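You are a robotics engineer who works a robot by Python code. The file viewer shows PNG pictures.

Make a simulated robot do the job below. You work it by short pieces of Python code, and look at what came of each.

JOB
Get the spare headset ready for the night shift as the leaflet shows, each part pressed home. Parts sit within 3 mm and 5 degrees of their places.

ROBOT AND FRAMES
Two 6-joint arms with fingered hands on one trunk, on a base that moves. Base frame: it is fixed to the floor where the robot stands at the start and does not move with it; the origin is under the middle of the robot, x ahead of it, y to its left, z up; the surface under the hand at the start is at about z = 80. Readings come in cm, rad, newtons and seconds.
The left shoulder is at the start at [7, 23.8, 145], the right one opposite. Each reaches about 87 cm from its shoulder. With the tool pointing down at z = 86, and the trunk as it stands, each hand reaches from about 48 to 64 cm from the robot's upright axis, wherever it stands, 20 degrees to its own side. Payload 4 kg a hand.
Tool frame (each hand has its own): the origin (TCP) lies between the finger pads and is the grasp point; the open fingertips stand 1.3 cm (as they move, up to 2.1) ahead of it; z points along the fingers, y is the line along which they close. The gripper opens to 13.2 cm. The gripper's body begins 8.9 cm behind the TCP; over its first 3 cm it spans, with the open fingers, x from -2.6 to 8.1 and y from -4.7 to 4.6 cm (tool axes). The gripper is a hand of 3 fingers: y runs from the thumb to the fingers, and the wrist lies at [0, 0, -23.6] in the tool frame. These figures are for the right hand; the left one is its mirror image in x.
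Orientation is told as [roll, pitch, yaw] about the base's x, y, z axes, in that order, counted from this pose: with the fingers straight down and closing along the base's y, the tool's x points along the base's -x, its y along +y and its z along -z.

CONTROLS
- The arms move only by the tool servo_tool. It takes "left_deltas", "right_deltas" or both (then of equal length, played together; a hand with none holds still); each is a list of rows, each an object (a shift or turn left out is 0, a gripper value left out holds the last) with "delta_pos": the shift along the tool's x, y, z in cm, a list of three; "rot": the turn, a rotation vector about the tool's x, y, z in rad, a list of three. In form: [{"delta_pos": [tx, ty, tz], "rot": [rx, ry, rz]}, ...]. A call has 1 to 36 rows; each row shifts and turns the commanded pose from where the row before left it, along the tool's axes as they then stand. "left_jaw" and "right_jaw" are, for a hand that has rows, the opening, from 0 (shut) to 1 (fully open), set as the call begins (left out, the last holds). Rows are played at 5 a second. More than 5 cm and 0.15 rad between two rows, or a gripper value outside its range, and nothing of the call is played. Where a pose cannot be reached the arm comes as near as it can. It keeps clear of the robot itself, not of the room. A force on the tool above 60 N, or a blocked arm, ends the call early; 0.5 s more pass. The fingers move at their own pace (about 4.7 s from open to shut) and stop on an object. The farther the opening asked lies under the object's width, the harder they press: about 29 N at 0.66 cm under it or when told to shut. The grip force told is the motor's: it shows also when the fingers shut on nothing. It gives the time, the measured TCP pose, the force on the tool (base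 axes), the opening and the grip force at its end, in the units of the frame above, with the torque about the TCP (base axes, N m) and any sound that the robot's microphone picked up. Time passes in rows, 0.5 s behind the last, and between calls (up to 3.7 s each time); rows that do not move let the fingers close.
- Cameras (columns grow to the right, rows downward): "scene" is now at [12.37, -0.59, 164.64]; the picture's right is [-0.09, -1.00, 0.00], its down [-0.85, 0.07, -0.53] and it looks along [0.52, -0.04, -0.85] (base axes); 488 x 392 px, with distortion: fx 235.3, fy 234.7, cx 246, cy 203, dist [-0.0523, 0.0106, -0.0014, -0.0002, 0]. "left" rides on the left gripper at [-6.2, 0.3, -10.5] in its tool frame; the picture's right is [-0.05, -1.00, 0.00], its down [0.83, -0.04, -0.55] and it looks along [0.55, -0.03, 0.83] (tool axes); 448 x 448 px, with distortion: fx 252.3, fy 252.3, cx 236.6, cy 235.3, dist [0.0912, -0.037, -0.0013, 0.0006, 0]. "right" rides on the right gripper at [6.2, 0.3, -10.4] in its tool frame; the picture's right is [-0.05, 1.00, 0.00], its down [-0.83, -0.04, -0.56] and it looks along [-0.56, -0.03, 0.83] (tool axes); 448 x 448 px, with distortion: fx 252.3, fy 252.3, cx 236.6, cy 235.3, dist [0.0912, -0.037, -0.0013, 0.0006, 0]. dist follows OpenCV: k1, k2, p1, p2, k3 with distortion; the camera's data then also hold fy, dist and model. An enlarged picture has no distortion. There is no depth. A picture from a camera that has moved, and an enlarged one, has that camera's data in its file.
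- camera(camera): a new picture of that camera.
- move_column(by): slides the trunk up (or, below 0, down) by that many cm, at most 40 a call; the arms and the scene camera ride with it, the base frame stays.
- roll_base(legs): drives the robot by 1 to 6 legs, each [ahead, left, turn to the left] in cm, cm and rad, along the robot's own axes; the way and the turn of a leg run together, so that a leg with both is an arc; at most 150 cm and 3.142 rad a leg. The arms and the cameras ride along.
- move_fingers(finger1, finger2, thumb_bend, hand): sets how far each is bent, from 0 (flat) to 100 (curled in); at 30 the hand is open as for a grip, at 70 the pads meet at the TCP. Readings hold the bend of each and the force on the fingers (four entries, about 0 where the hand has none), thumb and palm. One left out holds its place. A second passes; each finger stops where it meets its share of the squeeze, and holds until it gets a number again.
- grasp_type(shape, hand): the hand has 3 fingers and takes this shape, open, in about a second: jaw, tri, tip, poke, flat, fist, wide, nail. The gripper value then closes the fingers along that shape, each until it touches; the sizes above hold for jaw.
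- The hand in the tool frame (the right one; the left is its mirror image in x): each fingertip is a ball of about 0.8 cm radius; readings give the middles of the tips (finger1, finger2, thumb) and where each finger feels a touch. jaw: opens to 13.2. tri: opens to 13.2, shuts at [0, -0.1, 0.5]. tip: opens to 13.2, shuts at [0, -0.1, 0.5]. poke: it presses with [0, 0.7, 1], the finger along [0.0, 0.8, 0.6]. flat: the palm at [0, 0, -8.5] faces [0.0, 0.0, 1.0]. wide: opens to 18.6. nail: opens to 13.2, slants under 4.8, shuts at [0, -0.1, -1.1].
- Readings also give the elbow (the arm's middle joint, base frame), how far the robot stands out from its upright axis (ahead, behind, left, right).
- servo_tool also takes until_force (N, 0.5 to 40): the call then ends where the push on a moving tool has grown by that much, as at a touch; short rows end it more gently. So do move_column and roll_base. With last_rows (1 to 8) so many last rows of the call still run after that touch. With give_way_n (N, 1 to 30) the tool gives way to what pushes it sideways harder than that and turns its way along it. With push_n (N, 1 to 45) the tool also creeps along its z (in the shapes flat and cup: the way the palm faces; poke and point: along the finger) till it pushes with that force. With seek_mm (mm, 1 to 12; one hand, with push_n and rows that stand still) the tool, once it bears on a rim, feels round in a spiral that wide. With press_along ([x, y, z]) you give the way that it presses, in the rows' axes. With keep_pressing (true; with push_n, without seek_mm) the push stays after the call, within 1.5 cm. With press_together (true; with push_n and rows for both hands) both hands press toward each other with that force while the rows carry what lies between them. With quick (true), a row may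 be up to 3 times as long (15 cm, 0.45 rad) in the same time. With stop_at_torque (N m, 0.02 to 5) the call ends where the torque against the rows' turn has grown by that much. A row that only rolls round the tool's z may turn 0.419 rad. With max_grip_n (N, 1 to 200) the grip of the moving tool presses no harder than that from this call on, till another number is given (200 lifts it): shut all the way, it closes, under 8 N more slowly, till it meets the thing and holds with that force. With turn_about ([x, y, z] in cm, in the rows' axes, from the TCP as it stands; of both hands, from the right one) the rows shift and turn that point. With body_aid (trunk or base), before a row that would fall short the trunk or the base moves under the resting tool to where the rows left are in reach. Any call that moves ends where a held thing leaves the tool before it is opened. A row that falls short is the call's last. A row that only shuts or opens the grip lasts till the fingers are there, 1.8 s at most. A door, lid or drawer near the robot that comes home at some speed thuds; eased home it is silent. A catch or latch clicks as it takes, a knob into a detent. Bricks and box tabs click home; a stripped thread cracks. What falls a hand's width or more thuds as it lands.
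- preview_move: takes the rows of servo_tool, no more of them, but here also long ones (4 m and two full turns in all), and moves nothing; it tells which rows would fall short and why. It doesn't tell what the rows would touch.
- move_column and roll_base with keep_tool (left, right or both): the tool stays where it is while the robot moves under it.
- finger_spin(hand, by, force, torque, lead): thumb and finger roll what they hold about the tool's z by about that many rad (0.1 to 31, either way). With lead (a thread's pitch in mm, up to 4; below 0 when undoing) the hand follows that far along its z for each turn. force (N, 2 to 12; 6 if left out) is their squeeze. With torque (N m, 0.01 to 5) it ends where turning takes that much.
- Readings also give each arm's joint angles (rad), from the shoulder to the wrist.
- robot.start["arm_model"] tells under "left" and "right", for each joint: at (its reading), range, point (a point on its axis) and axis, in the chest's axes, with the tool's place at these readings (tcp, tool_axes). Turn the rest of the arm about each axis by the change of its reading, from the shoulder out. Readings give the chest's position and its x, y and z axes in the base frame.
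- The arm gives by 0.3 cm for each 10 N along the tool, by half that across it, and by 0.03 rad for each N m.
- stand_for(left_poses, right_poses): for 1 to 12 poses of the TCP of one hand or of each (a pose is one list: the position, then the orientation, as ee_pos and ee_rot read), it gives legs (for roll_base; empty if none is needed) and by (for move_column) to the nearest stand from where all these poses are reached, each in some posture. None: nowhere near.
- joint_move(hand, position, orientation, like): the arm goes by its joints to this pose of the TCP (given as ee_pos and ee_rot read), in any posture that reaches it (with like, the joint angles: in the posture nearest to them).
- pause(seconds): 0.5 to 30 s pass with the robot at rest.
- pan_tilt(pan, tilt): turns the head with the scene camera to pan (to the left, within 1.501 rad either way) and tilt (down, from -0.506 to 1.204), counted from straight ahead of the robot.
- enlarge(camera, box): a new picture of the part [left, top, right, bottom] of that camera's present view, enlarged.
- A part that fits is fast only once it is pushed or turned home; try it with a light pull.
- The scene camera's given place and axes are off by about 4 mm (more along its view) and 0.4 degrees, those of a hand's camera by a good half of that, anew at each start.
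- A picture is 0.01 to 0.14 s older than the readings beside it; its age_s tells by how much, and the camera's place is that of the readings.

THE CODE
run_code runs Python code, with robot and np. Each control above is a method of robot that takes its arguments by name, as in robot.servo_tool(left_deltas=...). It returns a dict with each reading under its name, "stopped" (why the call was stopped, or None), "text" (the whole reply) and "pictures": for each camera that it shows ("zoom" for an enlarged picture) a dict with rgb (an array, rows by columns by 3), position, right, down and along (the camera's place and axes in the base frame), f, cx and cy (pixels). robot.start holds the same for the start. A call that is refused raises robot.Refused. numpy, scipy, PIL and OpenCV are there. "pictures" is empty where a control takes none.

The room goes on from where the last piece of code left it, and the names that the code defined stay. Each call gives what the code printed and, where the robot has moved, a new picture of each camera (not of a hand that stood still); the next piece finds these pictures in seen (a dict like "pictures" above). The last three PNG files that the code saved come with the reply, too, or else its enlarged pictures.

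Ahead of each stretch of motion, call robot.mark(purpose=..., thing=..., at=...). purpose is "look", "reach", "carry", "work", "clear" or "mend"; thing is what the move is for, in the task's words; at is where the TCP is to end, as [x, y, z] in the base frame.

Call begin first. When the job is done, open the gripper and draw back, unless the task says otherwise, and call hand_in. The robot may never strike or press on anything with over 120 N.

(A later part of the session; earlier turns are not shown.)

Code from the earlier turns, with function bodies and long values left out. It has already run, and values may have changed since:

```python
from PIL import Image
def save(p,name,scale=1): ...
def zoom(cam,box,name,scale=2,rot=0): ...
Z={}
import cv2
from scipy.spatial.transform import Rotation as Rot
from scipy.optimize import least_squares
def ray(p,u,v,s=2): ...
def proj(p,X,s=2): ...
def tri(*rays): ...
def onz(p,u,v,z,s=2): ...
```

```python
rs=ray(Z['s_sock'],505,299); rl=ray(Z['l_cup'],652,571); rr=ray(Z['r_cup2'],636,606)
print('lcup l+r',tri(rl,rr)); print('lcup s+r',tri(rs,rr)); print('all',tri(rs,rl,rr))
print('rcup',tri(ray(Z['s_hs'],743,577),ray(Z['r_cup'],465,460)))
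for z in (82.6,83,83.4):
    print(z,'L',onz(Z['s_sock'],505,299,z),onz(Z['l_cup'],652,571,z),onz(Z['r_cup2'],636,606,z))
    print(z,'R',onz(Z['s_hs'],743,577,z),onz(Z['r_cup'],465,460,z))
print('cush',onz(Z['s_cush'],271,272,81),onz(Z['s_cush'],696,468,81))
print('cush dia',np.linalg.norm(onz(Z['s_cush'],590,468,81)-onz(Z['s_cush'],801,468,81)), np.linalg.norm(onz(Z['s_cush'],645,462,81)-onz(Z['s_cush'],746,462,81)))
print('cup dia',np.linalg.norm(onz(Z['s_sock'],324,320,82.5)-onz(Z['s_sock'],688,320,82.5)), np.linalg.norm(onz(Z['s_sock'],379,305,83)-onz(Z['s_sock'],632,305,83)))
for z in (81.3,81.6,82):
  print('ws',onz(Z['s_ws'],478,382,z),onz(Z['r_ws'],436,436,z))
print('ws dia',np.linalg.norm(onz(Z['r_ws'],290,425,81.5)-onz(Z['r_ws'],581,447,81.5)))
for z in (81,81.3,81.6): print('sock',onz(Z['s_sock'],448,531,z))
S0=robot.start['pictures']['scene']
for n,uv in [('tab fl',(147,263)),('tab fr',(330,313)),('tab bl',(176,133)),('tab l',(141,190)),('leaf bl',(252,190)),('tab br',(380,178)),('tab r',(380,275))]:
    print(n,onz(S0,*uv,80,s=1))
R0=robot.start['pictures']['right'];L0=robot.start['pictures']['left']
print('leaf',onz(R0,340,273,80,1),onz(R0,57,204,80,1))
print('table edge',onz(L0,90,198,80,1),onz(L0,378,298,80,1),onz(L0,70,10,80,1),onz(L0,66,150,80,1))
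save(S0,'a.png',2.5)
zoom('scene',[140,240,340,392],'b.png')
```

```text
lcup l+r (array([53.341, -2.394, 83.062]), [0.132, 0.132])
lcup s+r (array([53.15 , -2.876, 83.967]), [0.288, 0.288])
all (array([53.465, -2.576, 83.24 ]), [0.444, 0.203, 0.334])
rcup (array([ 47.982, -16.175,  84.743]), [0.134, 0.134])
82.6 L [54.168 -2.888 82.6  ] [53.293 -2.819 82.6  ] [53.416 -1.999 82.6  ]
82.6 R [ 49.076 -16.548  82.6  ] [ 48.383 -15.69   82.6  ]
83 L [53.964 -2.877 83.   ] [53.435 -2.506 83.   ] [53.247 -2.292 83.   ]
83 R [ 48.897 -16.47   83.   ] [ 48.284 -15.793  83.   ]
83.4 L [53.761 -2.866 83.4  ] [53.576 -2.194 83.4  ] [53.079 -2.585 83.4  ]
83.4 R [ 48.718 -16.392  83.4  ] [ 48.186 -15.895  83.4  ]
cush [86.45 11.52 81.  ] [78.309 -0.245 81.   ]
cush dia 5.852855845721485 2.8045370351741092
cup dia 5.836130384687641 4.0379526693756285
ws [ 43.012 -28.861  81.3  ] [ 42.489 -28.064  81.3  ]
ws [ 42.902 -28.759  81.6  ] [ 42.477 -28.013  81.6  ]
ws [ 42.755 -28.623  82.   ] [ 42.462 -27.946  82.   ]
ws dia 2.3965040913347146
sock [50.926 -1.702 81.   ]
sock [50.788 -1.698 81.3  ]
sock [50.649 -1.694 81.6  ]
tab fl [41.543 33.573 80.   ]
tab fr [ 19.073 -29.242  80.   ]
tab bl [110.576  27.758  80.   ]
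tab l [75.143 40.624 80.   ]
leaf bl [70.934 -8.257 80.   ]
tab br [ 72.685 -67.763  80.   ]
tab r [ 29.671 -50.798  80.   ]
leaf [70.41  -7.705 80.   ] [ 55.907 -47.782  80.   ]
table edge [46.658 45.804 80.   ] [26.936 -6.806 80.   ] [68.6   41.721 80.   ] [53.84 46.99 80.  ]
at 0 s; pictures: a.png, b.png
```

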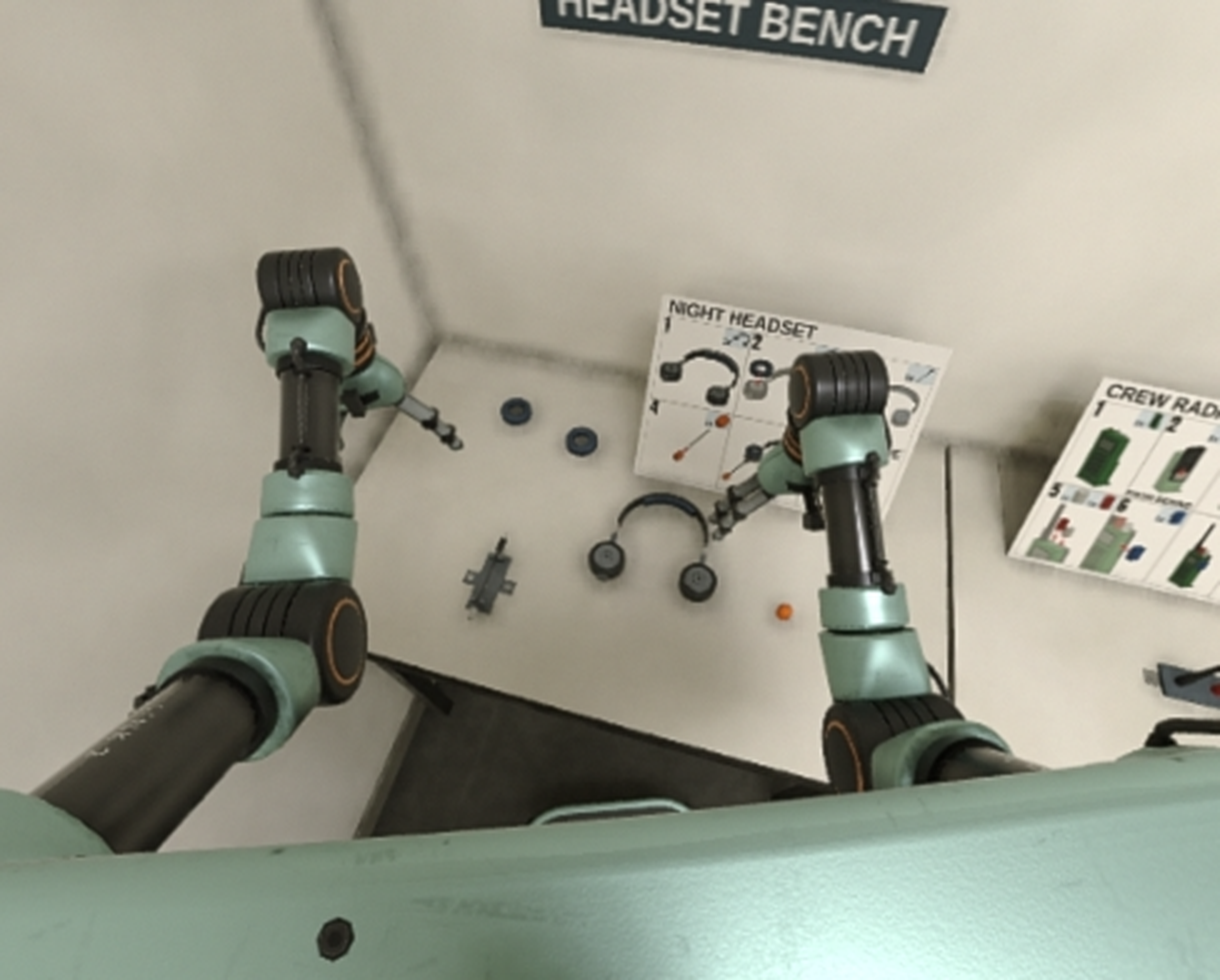

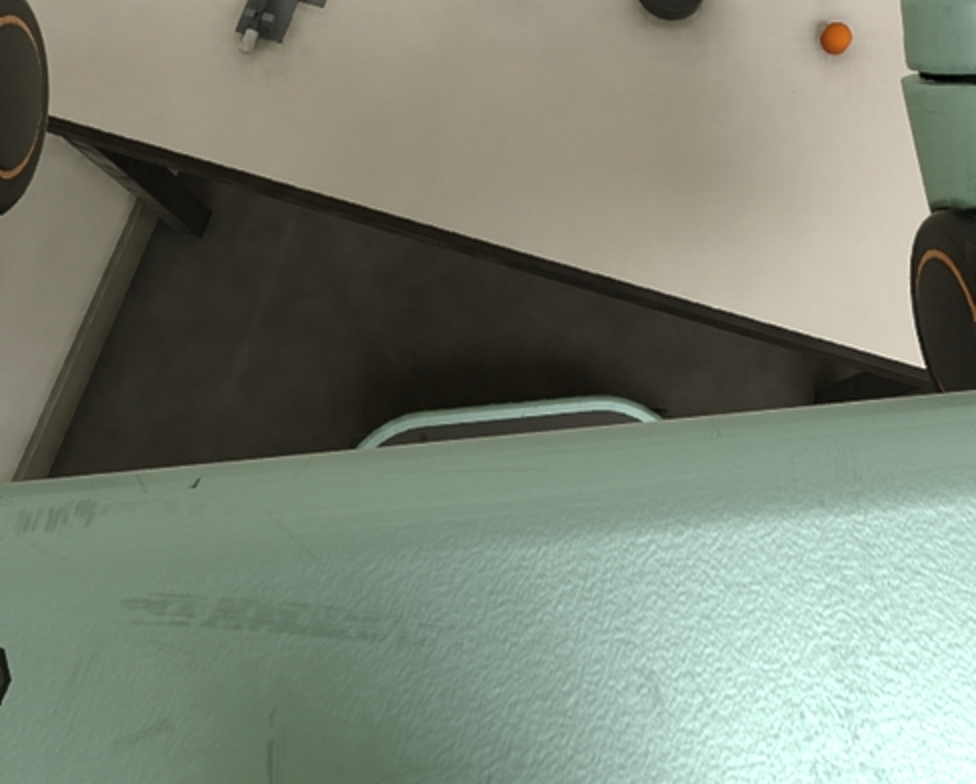

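```python
AM=robot.start['arm_model']
R0T=np.diag([-1.,1.,-1.])
def rpy2R(rpy): return Rot.from_euler('xyz',rpy).as_matrix()@R0T
def R2rpy(R): return Rot.from_matrix(R@R0T.T).as_euler('xyz')
def rv(v): 
    v=np.asarray(v,float); th=np.linalg.norm(v)
    if th<1e-12: return np.eye(3)
    k=v/th; K=np.array([[0,-k[2],k[1]],[k[2],0,-k[0]],[-k[1],k[0],0]])
    return np.eye(3)+np.sin(th)*K+(1-np.cos(th))*K@K
IDX=[0,1,3,4,5,6]
MD={h:{k:np.array(v,float) for k,v in AM[h].items()} for h in AM}
def fk(h,q,pts=False):
    m=MD[h]; R=np.eye(3); t=np.zeros(3); P=[]
    for i in IDX:
        P.append(R@m['point'][i]+t)
        Ri=rv(m['axis'][i]*(q[i]-m['at'][i])); ti=m['point'][i]-Ri@m['point'][i]
        t=R@ti+t; R=R@Ri
    if pts: return np.array(P)
    return R@m['tcp']+t, R@m['tool_axes'].T
st=robot.start
for h in ('left','right'):
    p,R=fk(h,st[h+'_joint angles']); C=np.array(st['chest axes']).T
    print(C@p+st['chest position'],R2rpy(C@R),st[h+'_ee_pos'],st[h+'_ee_rot'])
def ik(h,p,R,q0=None):
    m=MD[h]; q=np.array(m['at'] if q0 is None else q0,float)
    def res(x):
        qq=np.zeros(7); qq[IDX]=x; pp,RR=fk(h,qq)
        return np.r_[pp-p,20*Rot.from_matrix(RR@R.T).as_rotvec()]
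    s=least_squares(res,q[IDX],method='lm',max_nfev=300)
    qq=np.zeros(7); qq[IDX]=s.x
    qq=(qq+np.pi)%(2*np.pi)-np.pi
    mg=np.minimum(qq-m['range'][:,0],m['range'][:,1]-qq)[IDX]
    return qq,np.linalg.norm(s.fun),mg
def tochest(stand,p,R):
    x,y,hd,z=stand; Rz=rv([0,0,hd]); c=np.array([x,y,z])+Rz@np.array([0.54,0.17,0])
    return Rz.T@(np.array(p)-c),Rz.T@R
TH=np.radians(-20.4); U=np.array([np.cos(TH),np.sin(TH),0]); V=np.array([-np.sin(TH),np.cos(TH),0]); W=np.array([0,0,1.])
def uv(p): return np.array([np.dot(p,U),np.dot(p,V),p[2]])
def xyz(u,v,z): return u*U+v*V+z*W
C1=np.array([85.9,12.0,81.4]);C2=np.array([77.7,0.3,81.4]);LC=np.array([53.35,-2.4,84]);RC=np.array([48.3,-15.8,84])
for n,p in dict(C1=C1,C2=C2,LC=LC,RC=RC,tip=[59.7,13.3,82],mic=[45.4,18.6,82],ws=[42.5,-28,81.5],leaf=[70.4,-7.7,80]).items(): print(n,uv(np.array(p)))
print(robot.stand_for(left_poses=[list(p)+[0,0,-1.0] for p in (C1,C2,LC,RC)]))
zoom('scene',[125,125,205,190],'a.png')
zoom('scene',[272,165,342,225],'b.png')
zoom('left',[0,130,150,280],'c.png')
```

```text
[ 58.877  23.391 106.342] [-0.001 -0.    -0.001] [59.13, 23.42, 106.21] [0.0, 0.002, -0.001]
[ 47.274 -23.313 101.122] [ 0.001 -0.     0.001] [47.64, -23.34, 100.92] [-0.002, 0.001, 0.0]
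C1 [76.33 41.19 81.4 ]
C2 [72.722 27.365 81.4  ]
LC [50.841 16.347 84.   ]
RC [50.778  2.027 84.   ]
tip [51.32  33.276 82.   ]
mic [36.069 33.259 82.   ]
ws [ 49.595 -11.43   81.5  ]
leaf [68.669 17.322 80.   ]
{'stopped': None, 'text': 'legs: [[15.0, 0.0, 0.0], [0.0, 0.0, -1.047]]\nby: -10.0', 'legs': [[15.0, 0.0, 0.0], [0.0, 0.0, -1.047]], 'by': -10.0, 'pictures': {}}
at 0 s; pictures: scene, a.png, b.png, c.png
```

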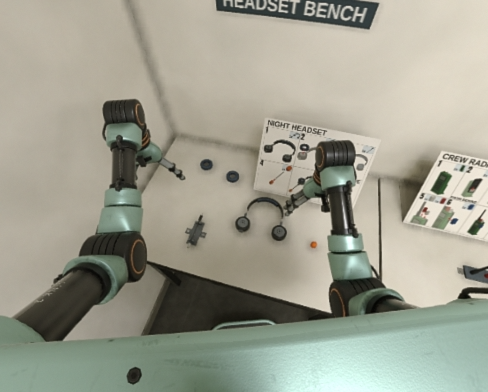

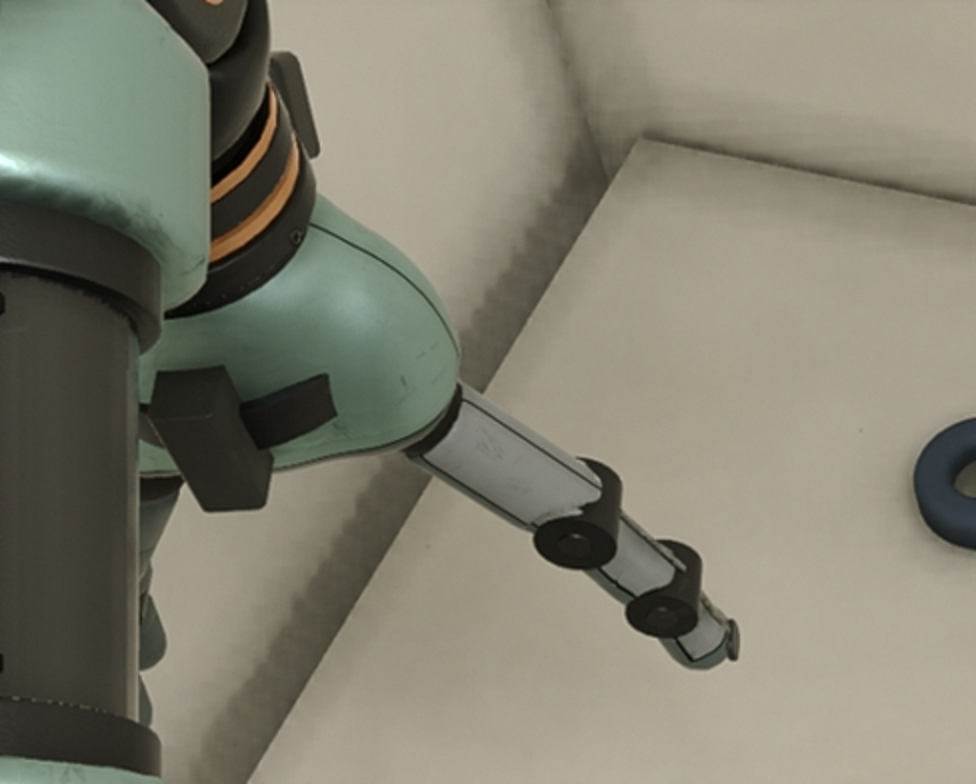

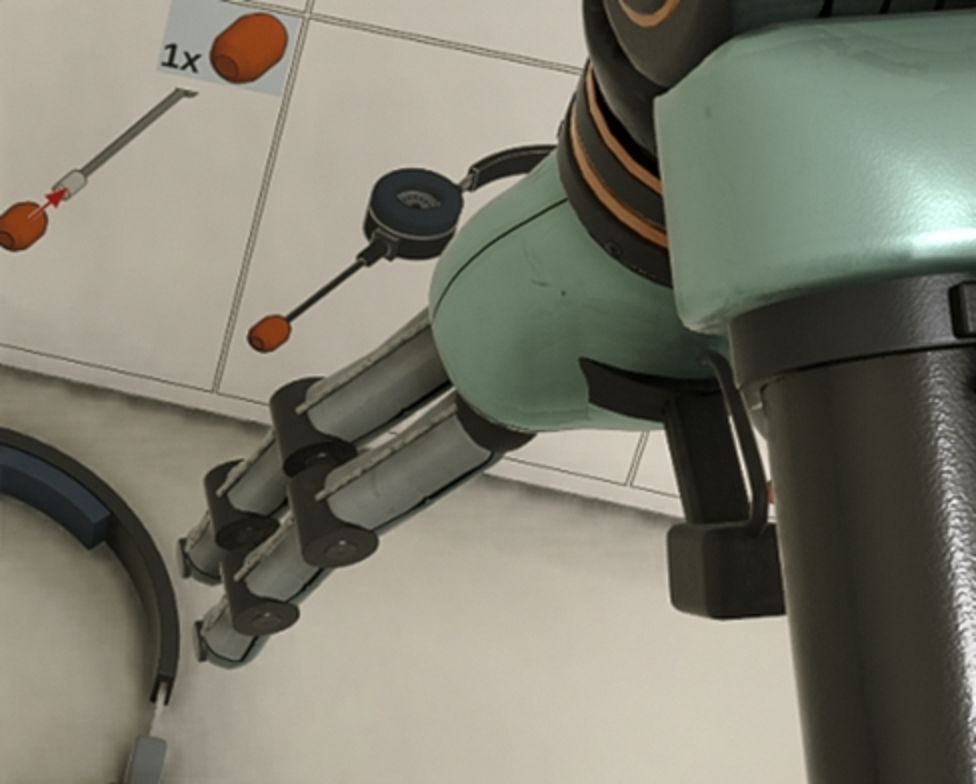

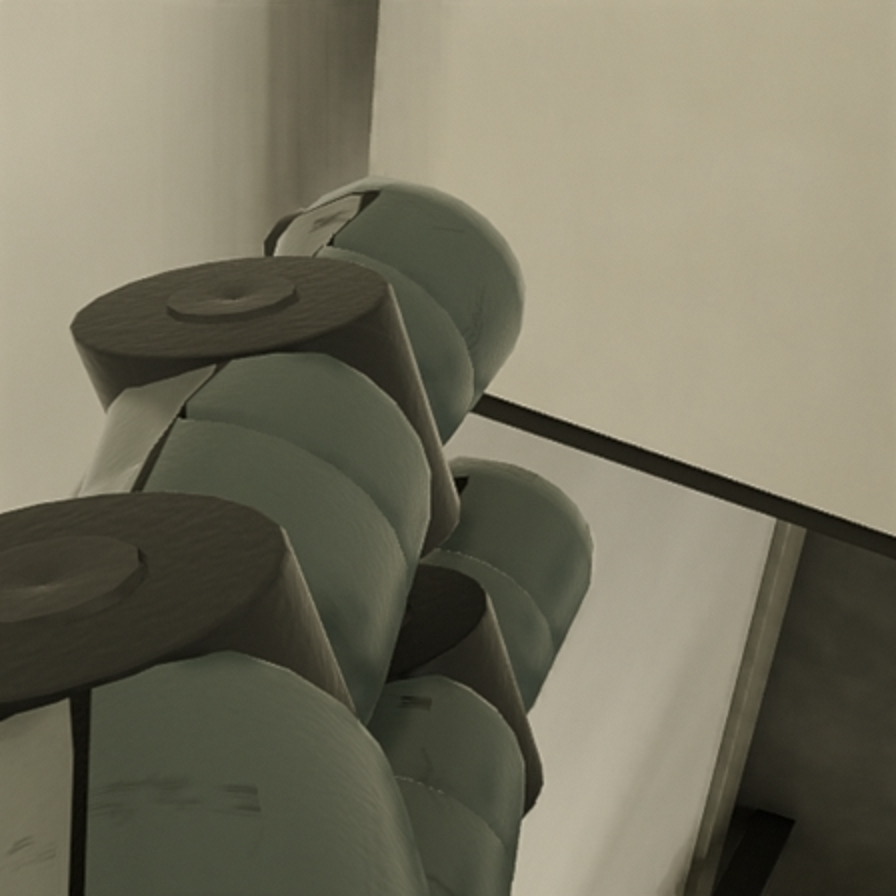

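```python
def virt(p,X,half,n=700,up=np.array([0,0,1.])):
    # picture from the same place, looking straight at X, world-up upward; half = half-width in cm at X
    o=np.array(p['position']); a=np.array(X)-o; D=np.linalg.norm(a); a/=D
    r=np.cross(a,up); r/=np.linalg.norm(r); d=np.cross(a,r)
    f=n/2*D/half; c=(n-1)/2
    uu,vv=np.meshgrid(np.arange(n),np.arange(n))
    P=o+a+((uu.ravel()-c)/f)[:,None]*r+((vv.ravel()-c)/f)[:,None]*d
    m=proj(p,P,1).astype('float32').reshape(n,n,2)
    im=cv2.remap(np.asarray(p['rgb']).astype('uint8'),m[...,0],m[...,1],cv2.INTER_CUBIC)
    return dict(rgb=im,position=o,right=r,down=d,along=a,f=f,cx=c,cy=c)
def grid(im,step=100):
    im=im.copy()
    for k in range(0,max(im.shape[:2]),step):
        cv2.line(im,(k,0),(k,8),(255,255,0),1); cv2.line(im,(0,k),(8,k),(255,255,0),1)
    return im
v1=virt(Z['s_ws'],onz(Z['s_ws'],478,382,81.5),2.5,500); v2=virt(Z['r_ws'],onz(Z['r_ws'],436,436,81.5),2.5,500)
Image.fromarray(np.hstack([v1['rgb'],v2['rgb']])).save('a.png')
def omask(im):
    im=im.astype(float); return (im[...,0]-im[...,2])/(im[...,0]+im[...,2]+1)>0.33
for v in (v1,v2):
    m=omask(v['rgb']); ys,xs=np.nonzero(m); print((xs.max()-xs.min()+1)/100,(ys.max()-ys.min()+1)/100,np.degrees(np.arccos(-v['along'][2])), 'U dir in image',U@v['right'],U@v['down'])
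# leaflet panels, more closely
zoom('right',[100,222,150,300],'b.png',rot=180)
zoom('scene',[262,158,302,190],'c.png')
```

```text
2.23 2.68 26.57690105970275 U dir in image -0.37937519305696704 -0.8274768311293125
2.23 2.38 9.808578026556862 U dir in image -0.8356459200679598 -0.5412395253075118
at 0 s; pictures: a.png, b.png, c.png
```

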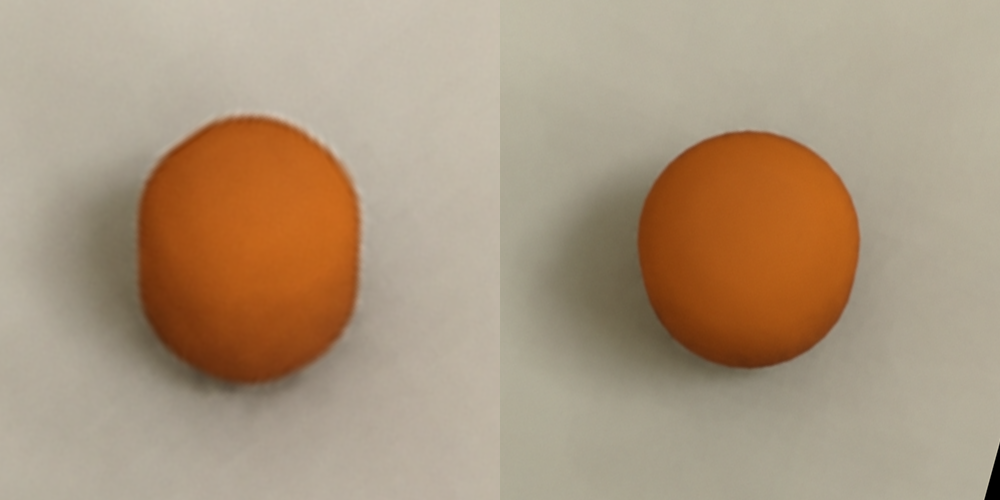

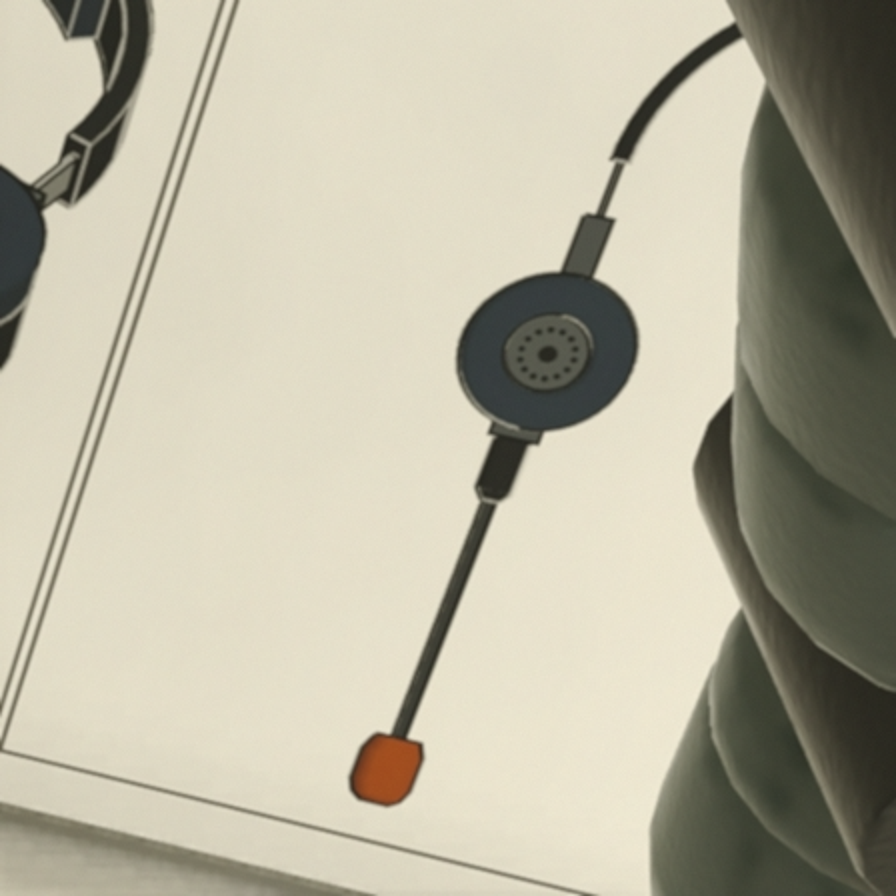

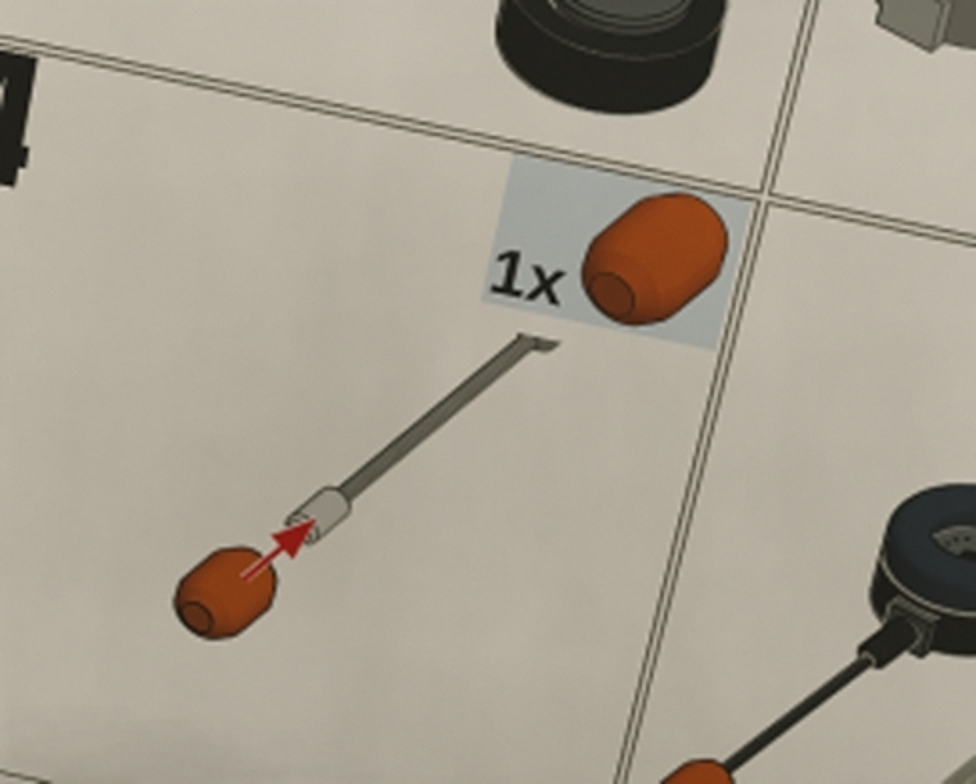

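```python
def onplane(p,u,v,P0,n,s=2):
    o,d=ray(p,u,v,s); return o+d*np.dot(P0-o,n)/np.dot(d,n)
zt=83.06
cl=onz(Z['l_cup'],652,571,zt); cr=onz(Z['r_cup2'],636,606,zt); cs=onz(Z['s_sock'],505,299,zt)
rc=onz(Z['r_cup'],465,460,zt); rcs=onz(Z['s_hs'],743,577,zt)
print('headset yaw',np.degrees(np.arctan2(*(cr-rc)[[1,0]]))-90,np.degrees(np.arctan2(*(cs-rcs)[[1,0]]))-90,np.linalg.norm(cr-rc),np.linalg.norm(cs-rcs))
def sh(r,c): return (r[0]-c*np.array([1,1,0]),r[1])
for n,a,b,c in [('TL',(355,753),(872,266),(402,482)),('TR',(447,793),(737,224),(505,508))]:
    X,e=tri(sh(ray(Z['l_cup'],*a),cl),sh(ray(Z['r_cup2'],*b),cr),sh(ray(Z['s_sock'],*c),cs)); print(n,uv(X),e)
for du in (3.3,3.4):
    print(du,'hole',uv(onplane(Z['s_sock'],448,531,cs-du*U,U)-cs*[1,1,0]),'bottom',uv(onplane(Z['s_sock'],450,548,cs-du*U,U)-cs*[1,1,0]))
def draw(p,curves,name,s=2,col=(0,255,0)):
    im=cv2.resize(np.asarray(p['rgb']).astype('uint8'),None,fx=s,fy=s,interpolation=cv2.INTER_CUBIC)
    im=(255*(im/255.)**0.7).astype('uint8')
    for c in curves:
        q=proj(p,c,s)
        if len(q)==1: cv2.drawMarker(im,tuple(int(round(t)) for t in q[0]),(255,0,0),cv2.MARKER_CROSS,14,1)
        else: cv2.polylines(im,[np.round(q*16).astype('int32')],False,col,1,cv2.LINE_AA,4)
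    if name: Image.fromarray(im).save(name)
    return im
def circ(c,r,n=W,N=72):
    n=np.array(n,float)/np.linalg.norm(n); a=np.cross(n,[0.3,0.5,0.81]); a/=np.linalg.norm(a); b=np.cross(n,a)
    t=np.linspace(0,2*np.pi,N+1); return np.array(c)+r*(np.cos(t)[:,None]*a+np.sin(t)[:,None]*b)
def cupmodel(c):
    c=np.array(c)
    blk=np.array([c-3.35*U+0.85*s*V+W*z for s,z in [(1,-0.8),(-1,-0.8),(-1,-2.5),(1,-2.5),(1,-0.8)]])
    return [circ(c,1.85),circ(c-0.15*W,2.0),circ(c-0.5*W,2.9),circ(c-3.06*W,2.9),blk]
draw(Z['l_cup'],cupmodel(cl),'a.png');draw(Z['r_cup2'],cupmodel(cr),'b.png');draw(Z['s_sock'],cupmodel(cs),'c.png');
for n,a in [('tip',(680,55)),('face',(632,143)),('body end',(568,255)),('cone end',(547,288)),('micbase',(274,770)),('micend',(232,840))]:
    print(n,uv(onz(Z['l_boom'],*a,81.95)))
d=lambda a,b:np.linalg.norm(onz(Z['l_boom'],*a,81.95)-onz(Z['l_boom'],*b,81.95))
print('dia body',d((600,125),(665,158)),'pin',d((643,100),(662,110)),'stem',d((420,490),(444,503)),'mic',d((251,762),(297,783)))
```

```text
headset yaw -20.183739442788834 -20.44639823830414 14.35333650253671 14.496221127526338
TL [-3.2    0.744 82.122] [0.031, 0.101, 0.118]
TR [-3.164 -0.805 82.073] [0.08, 0.033, 0.105]
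3.3 hole [-3.3    0.026 81.165] bottom [-3.3    0.006 80.529]
3.4 hole [-3.4   -0.008 81.394] bottom [-3.4   -0.028 80.76 ]
tip [51.433 33.284 81.95 ]
face [50.037 33.262 81.95 ]
body end [48.15  33.274 81.95 ]
cone end [47.558 33.311 81.95 ]
micbase [37.838 33.34  81.95 ]
micend [36.17  33.386 81.95 ]
dia body 1.213853541124051 pin 0.35447560024800623 stem 0.5012922626009833 mic 1.0001221879984121
at 0 s; pictures: a.png, b.png, c.png
```

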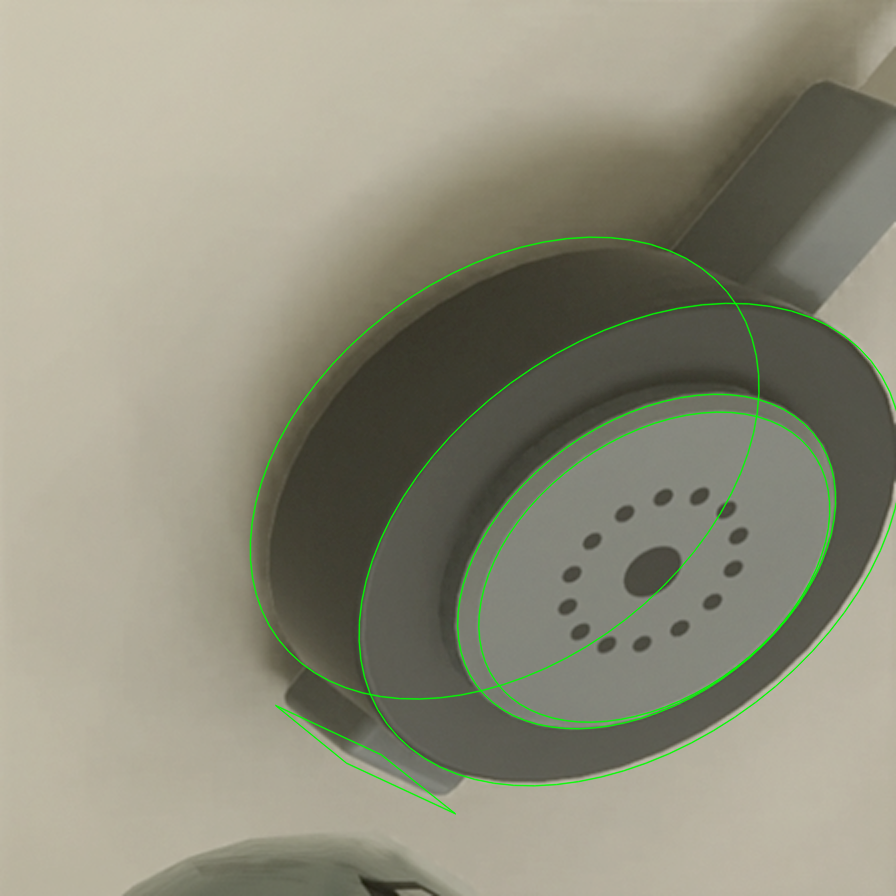

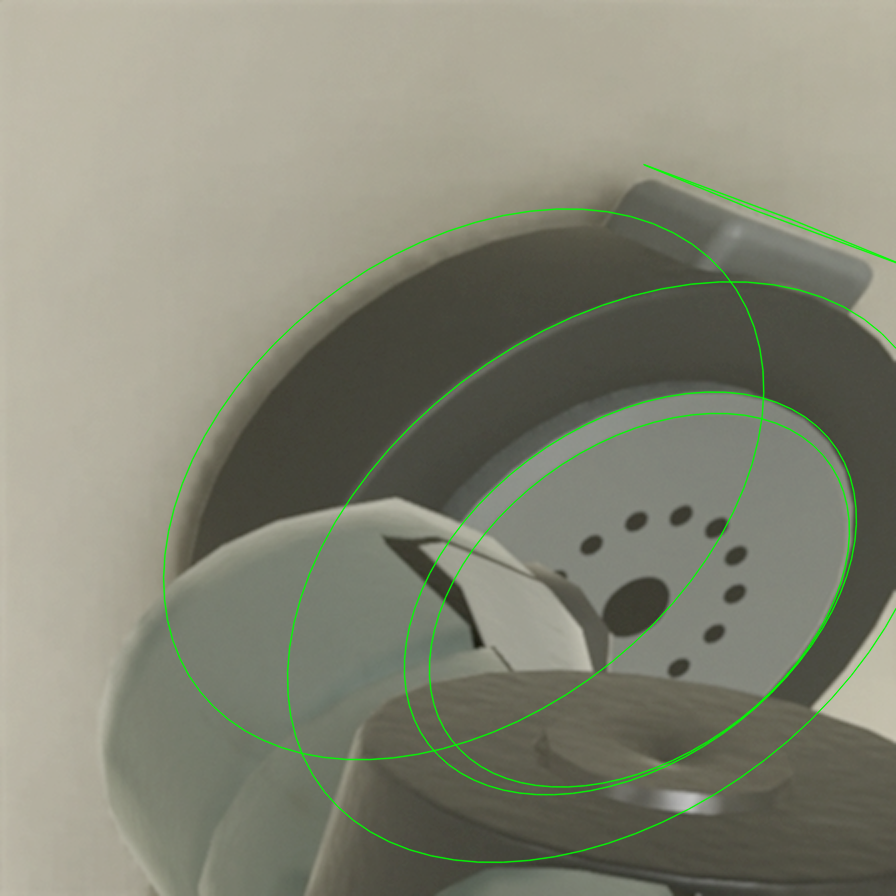

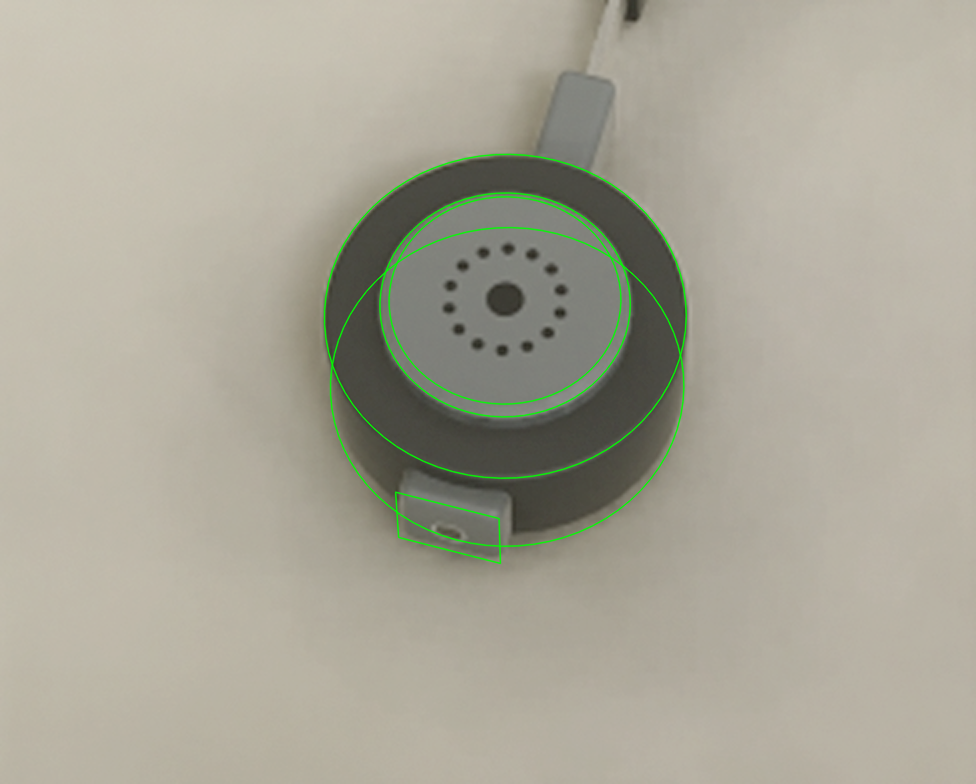

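```python
def unit(v): v=np.array(v,float); return v/np.linalg.norm(v)
def down(yaw): return rpy2R([0,0,yaw])
def az(d): return np.array([np.cos(np.radians(d)),np.sin(np.radians(d)),0])
def pinchR(zdir,qdir,xA,ob=np.arcsin(1.2/3.8)):
    # xA: sign of tool x of the pinching finger; qdir: world direction toward the idle finger
    pt=np.array([xA*np.sin(ob),np.cos(ob),0]); qt=np.array([-xA*np.cos(ob),np.sin(ob),0]); zt=np.array([0,0,1.])
    return np.stack([qdir,zdir,np.cross(qdir,zdir)],1)@np.stack([qt,zt,np.cross(qt,zt)],1).T
def wspick(a,e,xA,P):
    a=np.radians(a); R=pinchR(np.sin(a)*az(e)-np.cos(a)*W,-np.cos(a)*az(e)-np.sin(a)*W,xA); return np.array(P)-R@np.array([0.6*xA,0,0.45]),R
def wsplace(a,xA,P):
    a=np.radians(a); R=pinchR(np.cos(a)*U-np.sin(a)*W,np.sin(a)*U+np.cos(a)*W,xA); return np.array(P)-R@np.array([0.6*xA,0,0.45]),R
def tilted(t,e,yaw): return rv(np.cross(-W,az(e))*np.radians(t))@down(np.radians(yaw))
def chk(name,h,stand,p,R,pr=True):
    pc,Rc=tochest(stand,p,R); best=None
    for q0 in (MD[h]['at'],np.array([0.2,-0.2,0,1.0,0,-0.5,0]),np.array([0.2,-0.2,0,1.0,1.2,-1,0]),np.array([0.2,-0.2,0,1.0,-1.2,-1,0])):
        q,e,mg=ik(h,pc,Rc,q0); sc=mg.min()-e
        if best is None or sc>best[0]+1e-3: best=(sc,q,e,mg)
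        if sc>0: break
    if pr: print(f'{name:10s}{h:6s}',best[1],'err %.2f'%best[2],'margin %.2f'%best[3].min(),IDX[int(best[3].argmin())])
    return best
WS=np.array([42.5,-28,81.6]); MIC=xyz(33,16.35,81.2)
for A in [(23,6,0,125),(24,6,0,130),(27,6,0,135),(23,0,0.1,130)]:
    print('A',A); chk('C1','left',A,C1,down(-2.0)); chk('C2','right',A,C2,down(-0.36));chk('C1up','left',A,C1+8*W,down(-2.0)); chk('C2up','right',A,C2+8*W,down(-0.36))
for B in [(0,-9,0,140),(3,-9,0,145),(-3,-9,0,135),(3,-14,0,143)]:
    print('B',B); chk('LC','left',B,LC,down(-3.5)); chk('RC','right',B,RC,down(-0.36));chk('LCup','left',B,LC+6*W,down(-3.5)); chk('RCup','right',B,RC+6*W,down(-0.36))
    chk('boom','left',B,xyz(44,33.3,82.3),down(TH-np.pi)); chk('plug','left',B,xyz(38,16.35,81.5),down(TH-np.pi));chk('plugup','left',B,xyz(38,16.35,85),down(TH-np.pi))
    chk('press','right',B,LC,tilted(45,80,-20))
    chk('wspick','left',B,*wspick(55,-90,-1,WS)); chk('wsplace','left',B,*wsplace(55,-1,MIC)); chk('wsplace25','left',B,*wsplace(25,1,MIC))
for C in [(0,25,-0.5,145),(3,27,-0.55,145),(0,22,-0.35,142)]:
    print('C',C,uv(np.array([C[0],C[1],0]))); chk('wsplace25','right',C,*wsplace(25,-1,MIC)); chk('wsplace45','right',C,*wsplace(45,1,MIC)); chk('press','left',C,LC,tilted(55,-55,-110))
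```

```text
A (23, 6, 0, 125)
C1        left   [ 0.867 -0.312  0.     0.686 -0.2   -1.58  -0.189] err 0.00 margin 0.09 1
C2        right  [ 0.493 -0.418  0.     1.277 -0.375 -1.795 -1.09 ] err 0.00 margin -0.02 1
C1up      left   [ 0.883 -0.34   0.     0.906 -0.219 -1.815 -0.216] err 0.00 margin 0.06 1
C2up      right  [ 0.564 -0.465  0.     1.415 -0.428 -1.996 -1.134] err 0.00 margin -0.06 1
A (24, 6, 0, 130)
C1        left   [ 0.854 -0.301  0.     0.551 -0.197 -1.433 -0.171] err 0.00 margin 0.10 1
C2        right  [ 0.44  -0.398  0.     1.203 -0.36  -1.672 -1.07 ] err 0.00 margin 0.00 1
C1up      left   [ 0.808 -0.336  0.     0.88  -0.232 -1.715 -0.216] err 0.00 margin 0.07 1
C2up      right  [ 0.477 -0.455  0.     1.388 -0.422 -1.885 -1.127] err 0.00 margin -0.05 1
A (27, 6, 0, 135)
C1        left   [ 0.727 -0.305  0.     0.608 -0.231 -1.367 -0.174] err 0.00 margin 0.10 1
C2        right  [ 0.331 -0.397  0.     1.2   -0.374 -1.561 -1.07 ] err 0.00 margin 0.00 1
C1up      left   [ 0.658 -0.35   0.     0.971 -0.275 -1.659 -0.234] err 0.00 margin 0.05 1
C2up      right  [ 0.336 -0.47   0.     1.427 -0.452 -1.781 -1.144] err 0.00 margin -0.07 1
A (23, 0, 0.1, 130)
C1        left   [ 1.052 -0.288  0.     0.188 -0.147 -1.247 -0.232] err 0.47 margin 0.11 1
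C2        right  [ 0.474 -0.397  0.     1.15  -0.352 -1.655 -0.952] err 0.00 margin 0.00 1
C1up      left   [ 0.92  -0.318  0.     0.685 -0.191 -1.631 -0.284] err 0.00 margin 0.08 1
C2up      right  [ 0.507 -0.452  0.     1.34  -0.411 -1.87  -1.006] err 0.00 margin -0.05 1
B (0, -9, 0, 140)
LC        left   [ 0.451 -0.337  0.     0.97  -0.304 -1.453 -1.74 ] err 0.00 margin 0.06 1
RC        right  [ 0.244 -0.385  0.     1.252 -0.373 -1.521 -1.093] err 0.00 margin 0.02 1
LCup      left   [ 0.422 -0.382  0.     1.193 -0.348 -1.642 -1.791] err 0.00 margin 0.02 1
RCup      right  [ 0.232 -0.444  0.     1.442 -0.434 -1.689 -1.155] err 0.00 margin -0.04 1
boom      left   [ 0.371  0.019  0.     1.121  0.018 -1.495 -1.935] err 0.00 margin 0.42 1
plug      left   [-0.005 -0.353  0.     1.505 -0.354 -1.506 -1.904] err 0.00 margin 0.05 1
plugup    left   [-0.018 -0.394  0.     1.621 -0.394 -1.602 -1.946] err 0.00 margin 0.01 1
press     right  [ 0.383 -0.255  0.     0.877  0.583 -1.127 -1.366] err 0.00 margin 0.15 1
wspick    left   [ 0.272 -0.408  0.     0.722  0.674 -1.023  0.054] err 0.00 margin -0.01 1
wsplace   left   [-0.523 -0.244  0.     1.859  0.122 -0.793 -1.85 ] err 0.00 margin 0.16 1
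wsplace25 left   [-0.596 -0.108  0.     1.572  1.834 -0.346 -0.869] err 0.00 margin 0.29 1
B (3, -9, 0, 145)
LC        left   [ 0.38  -0.328  0.     0.912 -0.314 -1.326 -1.724] err 0.00 margin 0.07 1
RC        right  [ 0.17  -0.369  0.     1.189 -0.37  -1.387 -1.074] err 0.00 margin 0.03 1
LCup      left   [ 0.32  -0.379  0.     1.18  -0.359 -1.529 -1.788] err 0.00 margin 0.02 1
RCup      right  [ 0.13  -0.435  0.     1.415 -0.431 -1.562 -1.145] err 0.00 margin -0.03 1
boom      left   [ 0.302  0.019  0.     1.058  0.018 -1.363 -1.936] err 0.00 margin 0.42 1
plug      left   [-0.067 -0.327  0.     1.413 -0.335 -1.357 -1.875] err 0.00 margin 0.07 1
plugup    left   [-0.097 -0.368  0.     1.549 -0.369 -1.457 -1.919] err 0.00 margin 0.03 1
press     right  [ 0.36  -0.242  0.     0.735  0.647 -1.001 -1.486] err 0.00 margin 0.16 1
wspick    left   [ 0.414 -0.371  0.     0.289  0.909 -0.814 -0.221] err 0.00 margin 0.03 1
wsplace   left   [-0.546 -0.205  0.     1.702  0.191 -0.616 -1.887] err 0.00 margin 0.20 1
wsplace25 left   [-0.55  -0.089  0.     1.335  2.273 -0.435 -1.322] err 0.00 margin 0.31 1
B (-3, -9, 0, 135)
LC        left   [ 0.55  -0.339  0.     0.979 -0.287 -1.558 -1.743] err 0.00 margin 0.06 1
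RC        right  [ 0.342 -0.391  0.     1.277 -0.368 -1.642 -1.1  ] err 0.00 margin 0.01 1
LCup      left   [ 0.546 -0.376  0.     1.165 -0.323 -1.738 -1.782] err 0.00 margin 0.03 1
RCup      right  [ 0.356 -0.441  0.     1.433 -0.423 -1.805 -1.151] err 0.00 margin -0.04 1
boom      left   [ 0.463  0.02   0.     1.141  0.018 -1.607 -1.935] err 0.00 margin 0.40 5
plug      left   [ 0.082 -0.372  0.     1.56  -0.371 -1.646 -1.923] err 0.00 margin 0.03 1
plugup    left   [ 0.086 -0.409  0.     1.658 -0.414 -1.74  -1.962] err 0.00 margin -0.01 1
press     right  [ 0.444 -0.263  0.     0.951  0.55  -1.23  -1.273] err 0.00 margin 0.14 1
wspick    left   [ 0.274 -0.437  0.     0.896  0.591 -1.152  0.19 ] err 0.00 margin -0.04 1
wsplace   left   [-0.468 -0.288  0.     1.984  0.063 -0.971 -1.83 ] err 0.00 margin 0.11 1
wsplace25 left   [-0.606 -0.131  0.     1.766  1.298 -0.351 -0.326] err 0.00 margin 0.27 1
B (3, -14, 0, 143)
LC        left   [ 0.317 -0.256  0.     1.109 -0.244 -1.442 -1.815] err 0.00 margin 0.15 1
RC        right  [ 0.189 -0.478  0.     1.161 -0.477 -1.397 -1.024] err 0.00 margin -0.08 1
LCup      left   [ 0.289 -0.295  0.     1.332 -0.283 -1.633 -1.86 ] err 0.00 margin 0.11 1
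RCup      right  [ 0.146 -0.56   0.     1.378 -0.553 -1.556 -1.109] err 0.00 margin -0.16 1
boom      left   [ 0.288  0.124  0.     1.131  0.12  -1.425 -1.98 ] err 0.00 margin 0.53 1
plug      left   [-0.093 -0.221  0.     1.545 -0.222 -1.456 -1.921] err 0.00 margin 0.18 1
plugup    left   [-0.11  -0.249  0.     1.671 -0.248 -1.561 -1.952] err 0.00 margin 0.15 1
press     right  [ 0.369 -0.334  0.     0.745  0.542 -0.977 -1.405] err 0.00 margin 0.07 1
wspick    left   [ 0.153 -0.328  0.     0.834  0.737 -1.079 -0.022] err 0.00 margin 0.07 1
wsplace   left   [-0.572 -0.046  0.     1.805  0.291 -0.683 -1.817] err 0.00 margin 0.36 1
wsplace25 left   [-0.602  0.032  0.     1.452  2.248 -0.412 -1.165] err 0.00 margin 0.43 1
C (0, 25, -0.5, 145) [-8.714 23.432  0.   ]
wsplace25 right  [-0.293 -0.396  0.     1.026 -0.178  0.361  0.963] err 0.00 margin 0.01 1
wsplace45 right  [-0.333 -0.486  0.     1.319 -0.523 -0.236 -1.276] err 0.00 margin -0.08 1
press     left   [ 0.229 -0.249  0.     0.804  0.805 -0.243 -0.613] err 0.00 margin 0.15 1
C (3, 27, -0.55, 145) [-6.6   26.352  0.   ]
wsplace25 right  [-0.35  -0.364  0.     1.102  2.744 -0.341 -1.964] err 0.00 margin 0.04 1
wsplace45 right  [-0.385 -0.458  0.     1.386 -0.216 -0.251 -1.595] err 0.00 margin -0.06 1
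press     left   [ 0.153 -0.28   0.     0.891  0.635 -0.213 -0.452] err 0.00 margin 0.12 1
C (0, 22, -0.35, 142) [-7.669 20.62   0.   ]
wsplace25 right  [-0.438 -0.447  0.     1.248  0.017  0.324  0.789] err 0.00 margin -0.05 1
wsplace45 right  [-0.46  -0.542  0.     1.515 -0.656 -0.283 -1.127] err 0.00 margin -0.14 1
press     left   [ 0.186 -0.334  0.     0.929  0.604 -0.393 -0.549] err 0.00 margin 0.07 1
at 0 s; pictures: none, as the robot has not moved
```

```python
for px in [(284,270),(306,360),(322,425)]:
    print('slot',onplane(L0,*px,np.array([0,-0.1,0]),np.array([0,1.,0]),1))
xs=onplane(L0,306,360,np.array([0,-0.1,0]),np.array([0,1.,0]),1)[0]
for px in [(265,360),(336,360)]:
    print('edge',onplane(L0,*px,np.array([xs,0,0]),np.array([1.,0,0]),1))
# quick position-only test for tool-down poses
def quick(h,stand,p):
    q,e,mg=ik(h,*tochest(stand,p,down(stand[2]-1.57)),q0=np.array([0.4,0.1,0,1.2,0,-1.6,0]))
    return min(mg[0],mg[1],mg[2]/3,mg[4])-e,q
res=[]
for hd in (-0.5,-0.65,-0.8,-0.95):
  for u in (10,13):
    for v in (-4,0,4,8,12):
      for z in (125,130,135,140):
        c=xyz(u,v,0); S=(c[0],c[1],hd,z)
        m=1
        for p in (C1,RC+6*W,LC+6*W,C2+9*W,C1+9*W):
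            m=min(m,quick('left',S,p)[0])
            if m<-0.05: break
        res.append((m,hd,u,v,z,round(c[0],1),round(c[1],1)))
res.sort(reverse=True)
for r in res[:20]: print(np.array(r))
zoom('left',[200,230,400,448],'a.png');
```

```text
slot [-6.59  -0.1   34.324]
slot [-6.234 -0.1   73.995]
slot [-6.151 -0.1   89.754]
edge [-6.234 12.015 74.509]
edge [-6.234 -9.022 73.553]
[  0.105  -0.95   10.      4.    140.     10.8     0.3  ]
[  0.096  -0.8    13.      0.    140.     12.2    -4.5  ]
[  0.054  -0.95   10.      8.    135.     12.2     4.   ]
[  0.05  -0.8   10.     4.   140.    10.8    0.3 ]
[  0.029  -0.95   10.     12.    140.     13.6     7.8  ]
[  0.026  -0.8    13.     -4.    135.     10.8    -8.3  ]
[  0.025  -0.95   13.      8.    140.     15.      3.   ]
[ -0.016  -0.8    10.      4.    135.     10.8     0.3  ]
[ -0.032  -0.65   13.     -4.    135.     10.8    -8.3  ]
[ -0.036  -0.95   10.     12.    135.     13.6     7.8  ]
[ -0.049  -0.8    13.      4.    140.     13.6    -0.8  ]
[ -0.052  -0.8    13.      0.    135.     12.2    -4.5  ]
[ -0.056  -0.95   13.     -4.    140.     10.8    -8.3  ]
[ -0.057  -0.95   10.      0.    135.      9.4    -3.5  ]
[ -0.059  -0.8    10.      8.    140.     12.2     4.   ]
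[ -0.059  -0.95   13.      4.    130.     13.6    -0.8  ]
[ -0.064  -0.95   13.      4.    135.     13.6    -0.8  ]
[ -0.078  -0.95   13.     12.    140.     16.4     6.7  ]
[ -0.082  -0.65   10.     -4.    130.      8.     -7.2  ]
[ -0.09  -0.8   10.     4.   130.    10.8    0.3 ]
at 0 s; pictures: a.png
```

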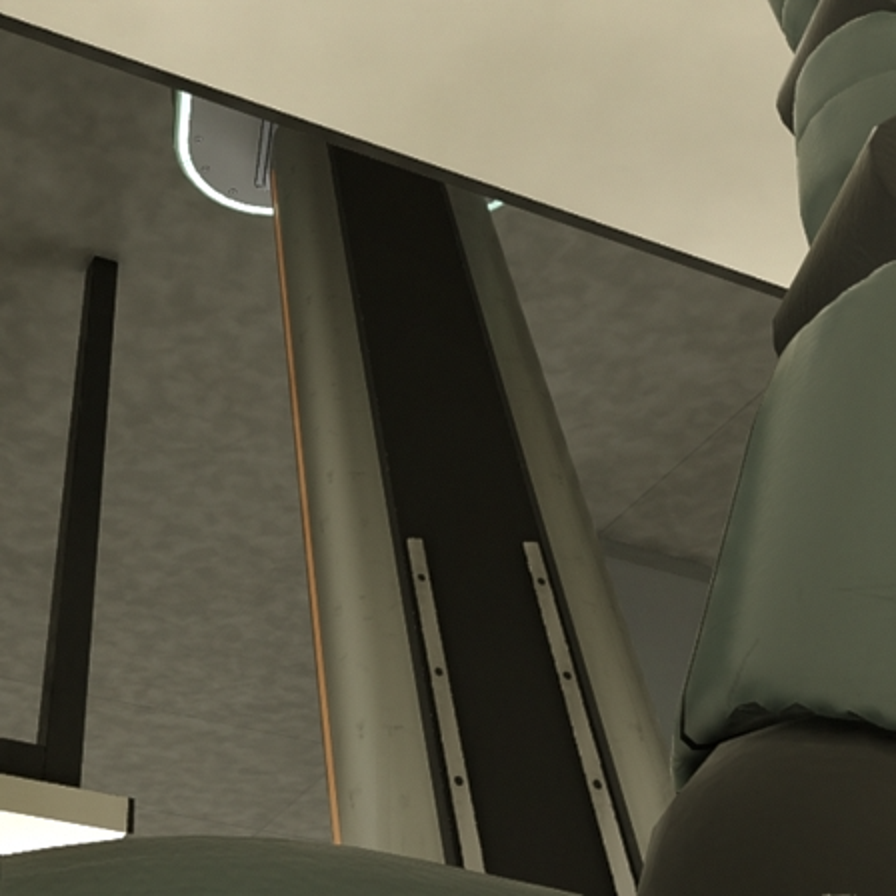

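```python
print('other table corner',onz(L0,228,428,80,1),'its leg foot',onz(L0,217,291,0,1))
print('front-right leg foot',uv(onz(S0,307,318,0,1)),'front-left leg foot',uv(onz(S0,181,286,0,1)))
print('base front',onz(S0,246,321,25,1),onz(S0,213,328,25,1),onz(S0,276,324,25,1))
res=[]
for hd in (-0.7,-0.8,-0.9):
  for u in (14,16,18):
    for v in (0,2,4,6):
      for z in (139,142,145):
        c=xyz(u,v,0); S=(c[0],c[1],hd,z)
        m=1
        for p in (C1,RC+6*W,LC+6*W,C2+9*W,C1+9*W):
            m=min(m,quick('left',S,p)[0])
            if m<0: break
        res.append((m,hd,u,v,z,round(c[0],1),round(c[1],1)))
res.sort(reverse=True)
for r in res[:25]: print(np.array(r))
# leaflet top corner
print('leaflet top left', uv(onplane(S0,266,118,xyz(0,17.3,0),V,1)))
```

```text
other table corner [-36.497  21.71   80.   ] its leg foot [-56.701  30.618  -0.   ]
front-right leg foot [ 36.667 -29.885   0.   ] front-left leg foot [33.741 55.751  0.   ]
base front [23.73 -1.6  25.  ] [21.754 16.172 25.   ] [ 20.834 -17.476  25.   ]
[  0.121  -0.9    16.      2.    145.     15.7    -3.7  ]
[  0.12  -0.9   16.     0.   145.    15.    -5.6 ]
[  0.101  -0.9    14.      2.    142.     13.8    -3.   ]
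[  0.1  -0.9  14.    0.  142.   13.1  -4.9]
[  0.09  -0.8   14.     0.   142.    13.1   -4.9 ]
[  0.079  -0.9    16.      2.    142.     15.7    -3.7  ]
[  0.072  -0.8    16.      0.    145.     15.     -5.6  ]
[  0.054  -0.9    18.      2.    145.     17.6    -4.4  ]
[  0.034  -0.9    14.      4.    139.     14.5    -1.1  ]
[  0.03  -0.9   18.     0.   139.    16.9   -6.3 ]
[  0.017  -0.8    14.      2.    142.     13.8    -3.   ]
[  0.004  -0.8    16.      2.    145.     15.7    -3.7  ]
[  0.004  -0.9    16.      4.    142.     16.4    -1.8  ]
[  0.003  -0.8    14.      4.    145.     14.5    -1.1  ]
[ -0.003  -0.9    14.      0.    139.     13.1    -4.9  ]
[ -0.005  -0.9    16.      6.    145.     17.1     0.   ]
[ -0.013  -0.9    18.      4.    145.     18.3    -2.5  ]
[ -0.033  -0.8    16.      0.    139.     15.     -5.6  ]
[ -0.035  -0.8    14.      2.    139.     13.8    -3.   ]
[ -0.038  -0.7    14.      0.    142.     13.1    -4.9  ]
[ -0.038  -0.9    14.      6.    139.     15.2     0.7  ]
[ -0.048  -0.8    14.      4.    142.     14.5    -1.1  ]
[ -0.049  -0.8    18.      0.    142.     16.9    -6.3  ]
[ -0.05  -0.8   14.     6.   145.    15.2    0.7 ]
[ -0.052  -0.8    16.      2.    142.     15.7    -3.7  ]
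leaflet top left [ 91.415  17.3   101.246]
at 0 s; pictures: none, as the robot has not moved
```

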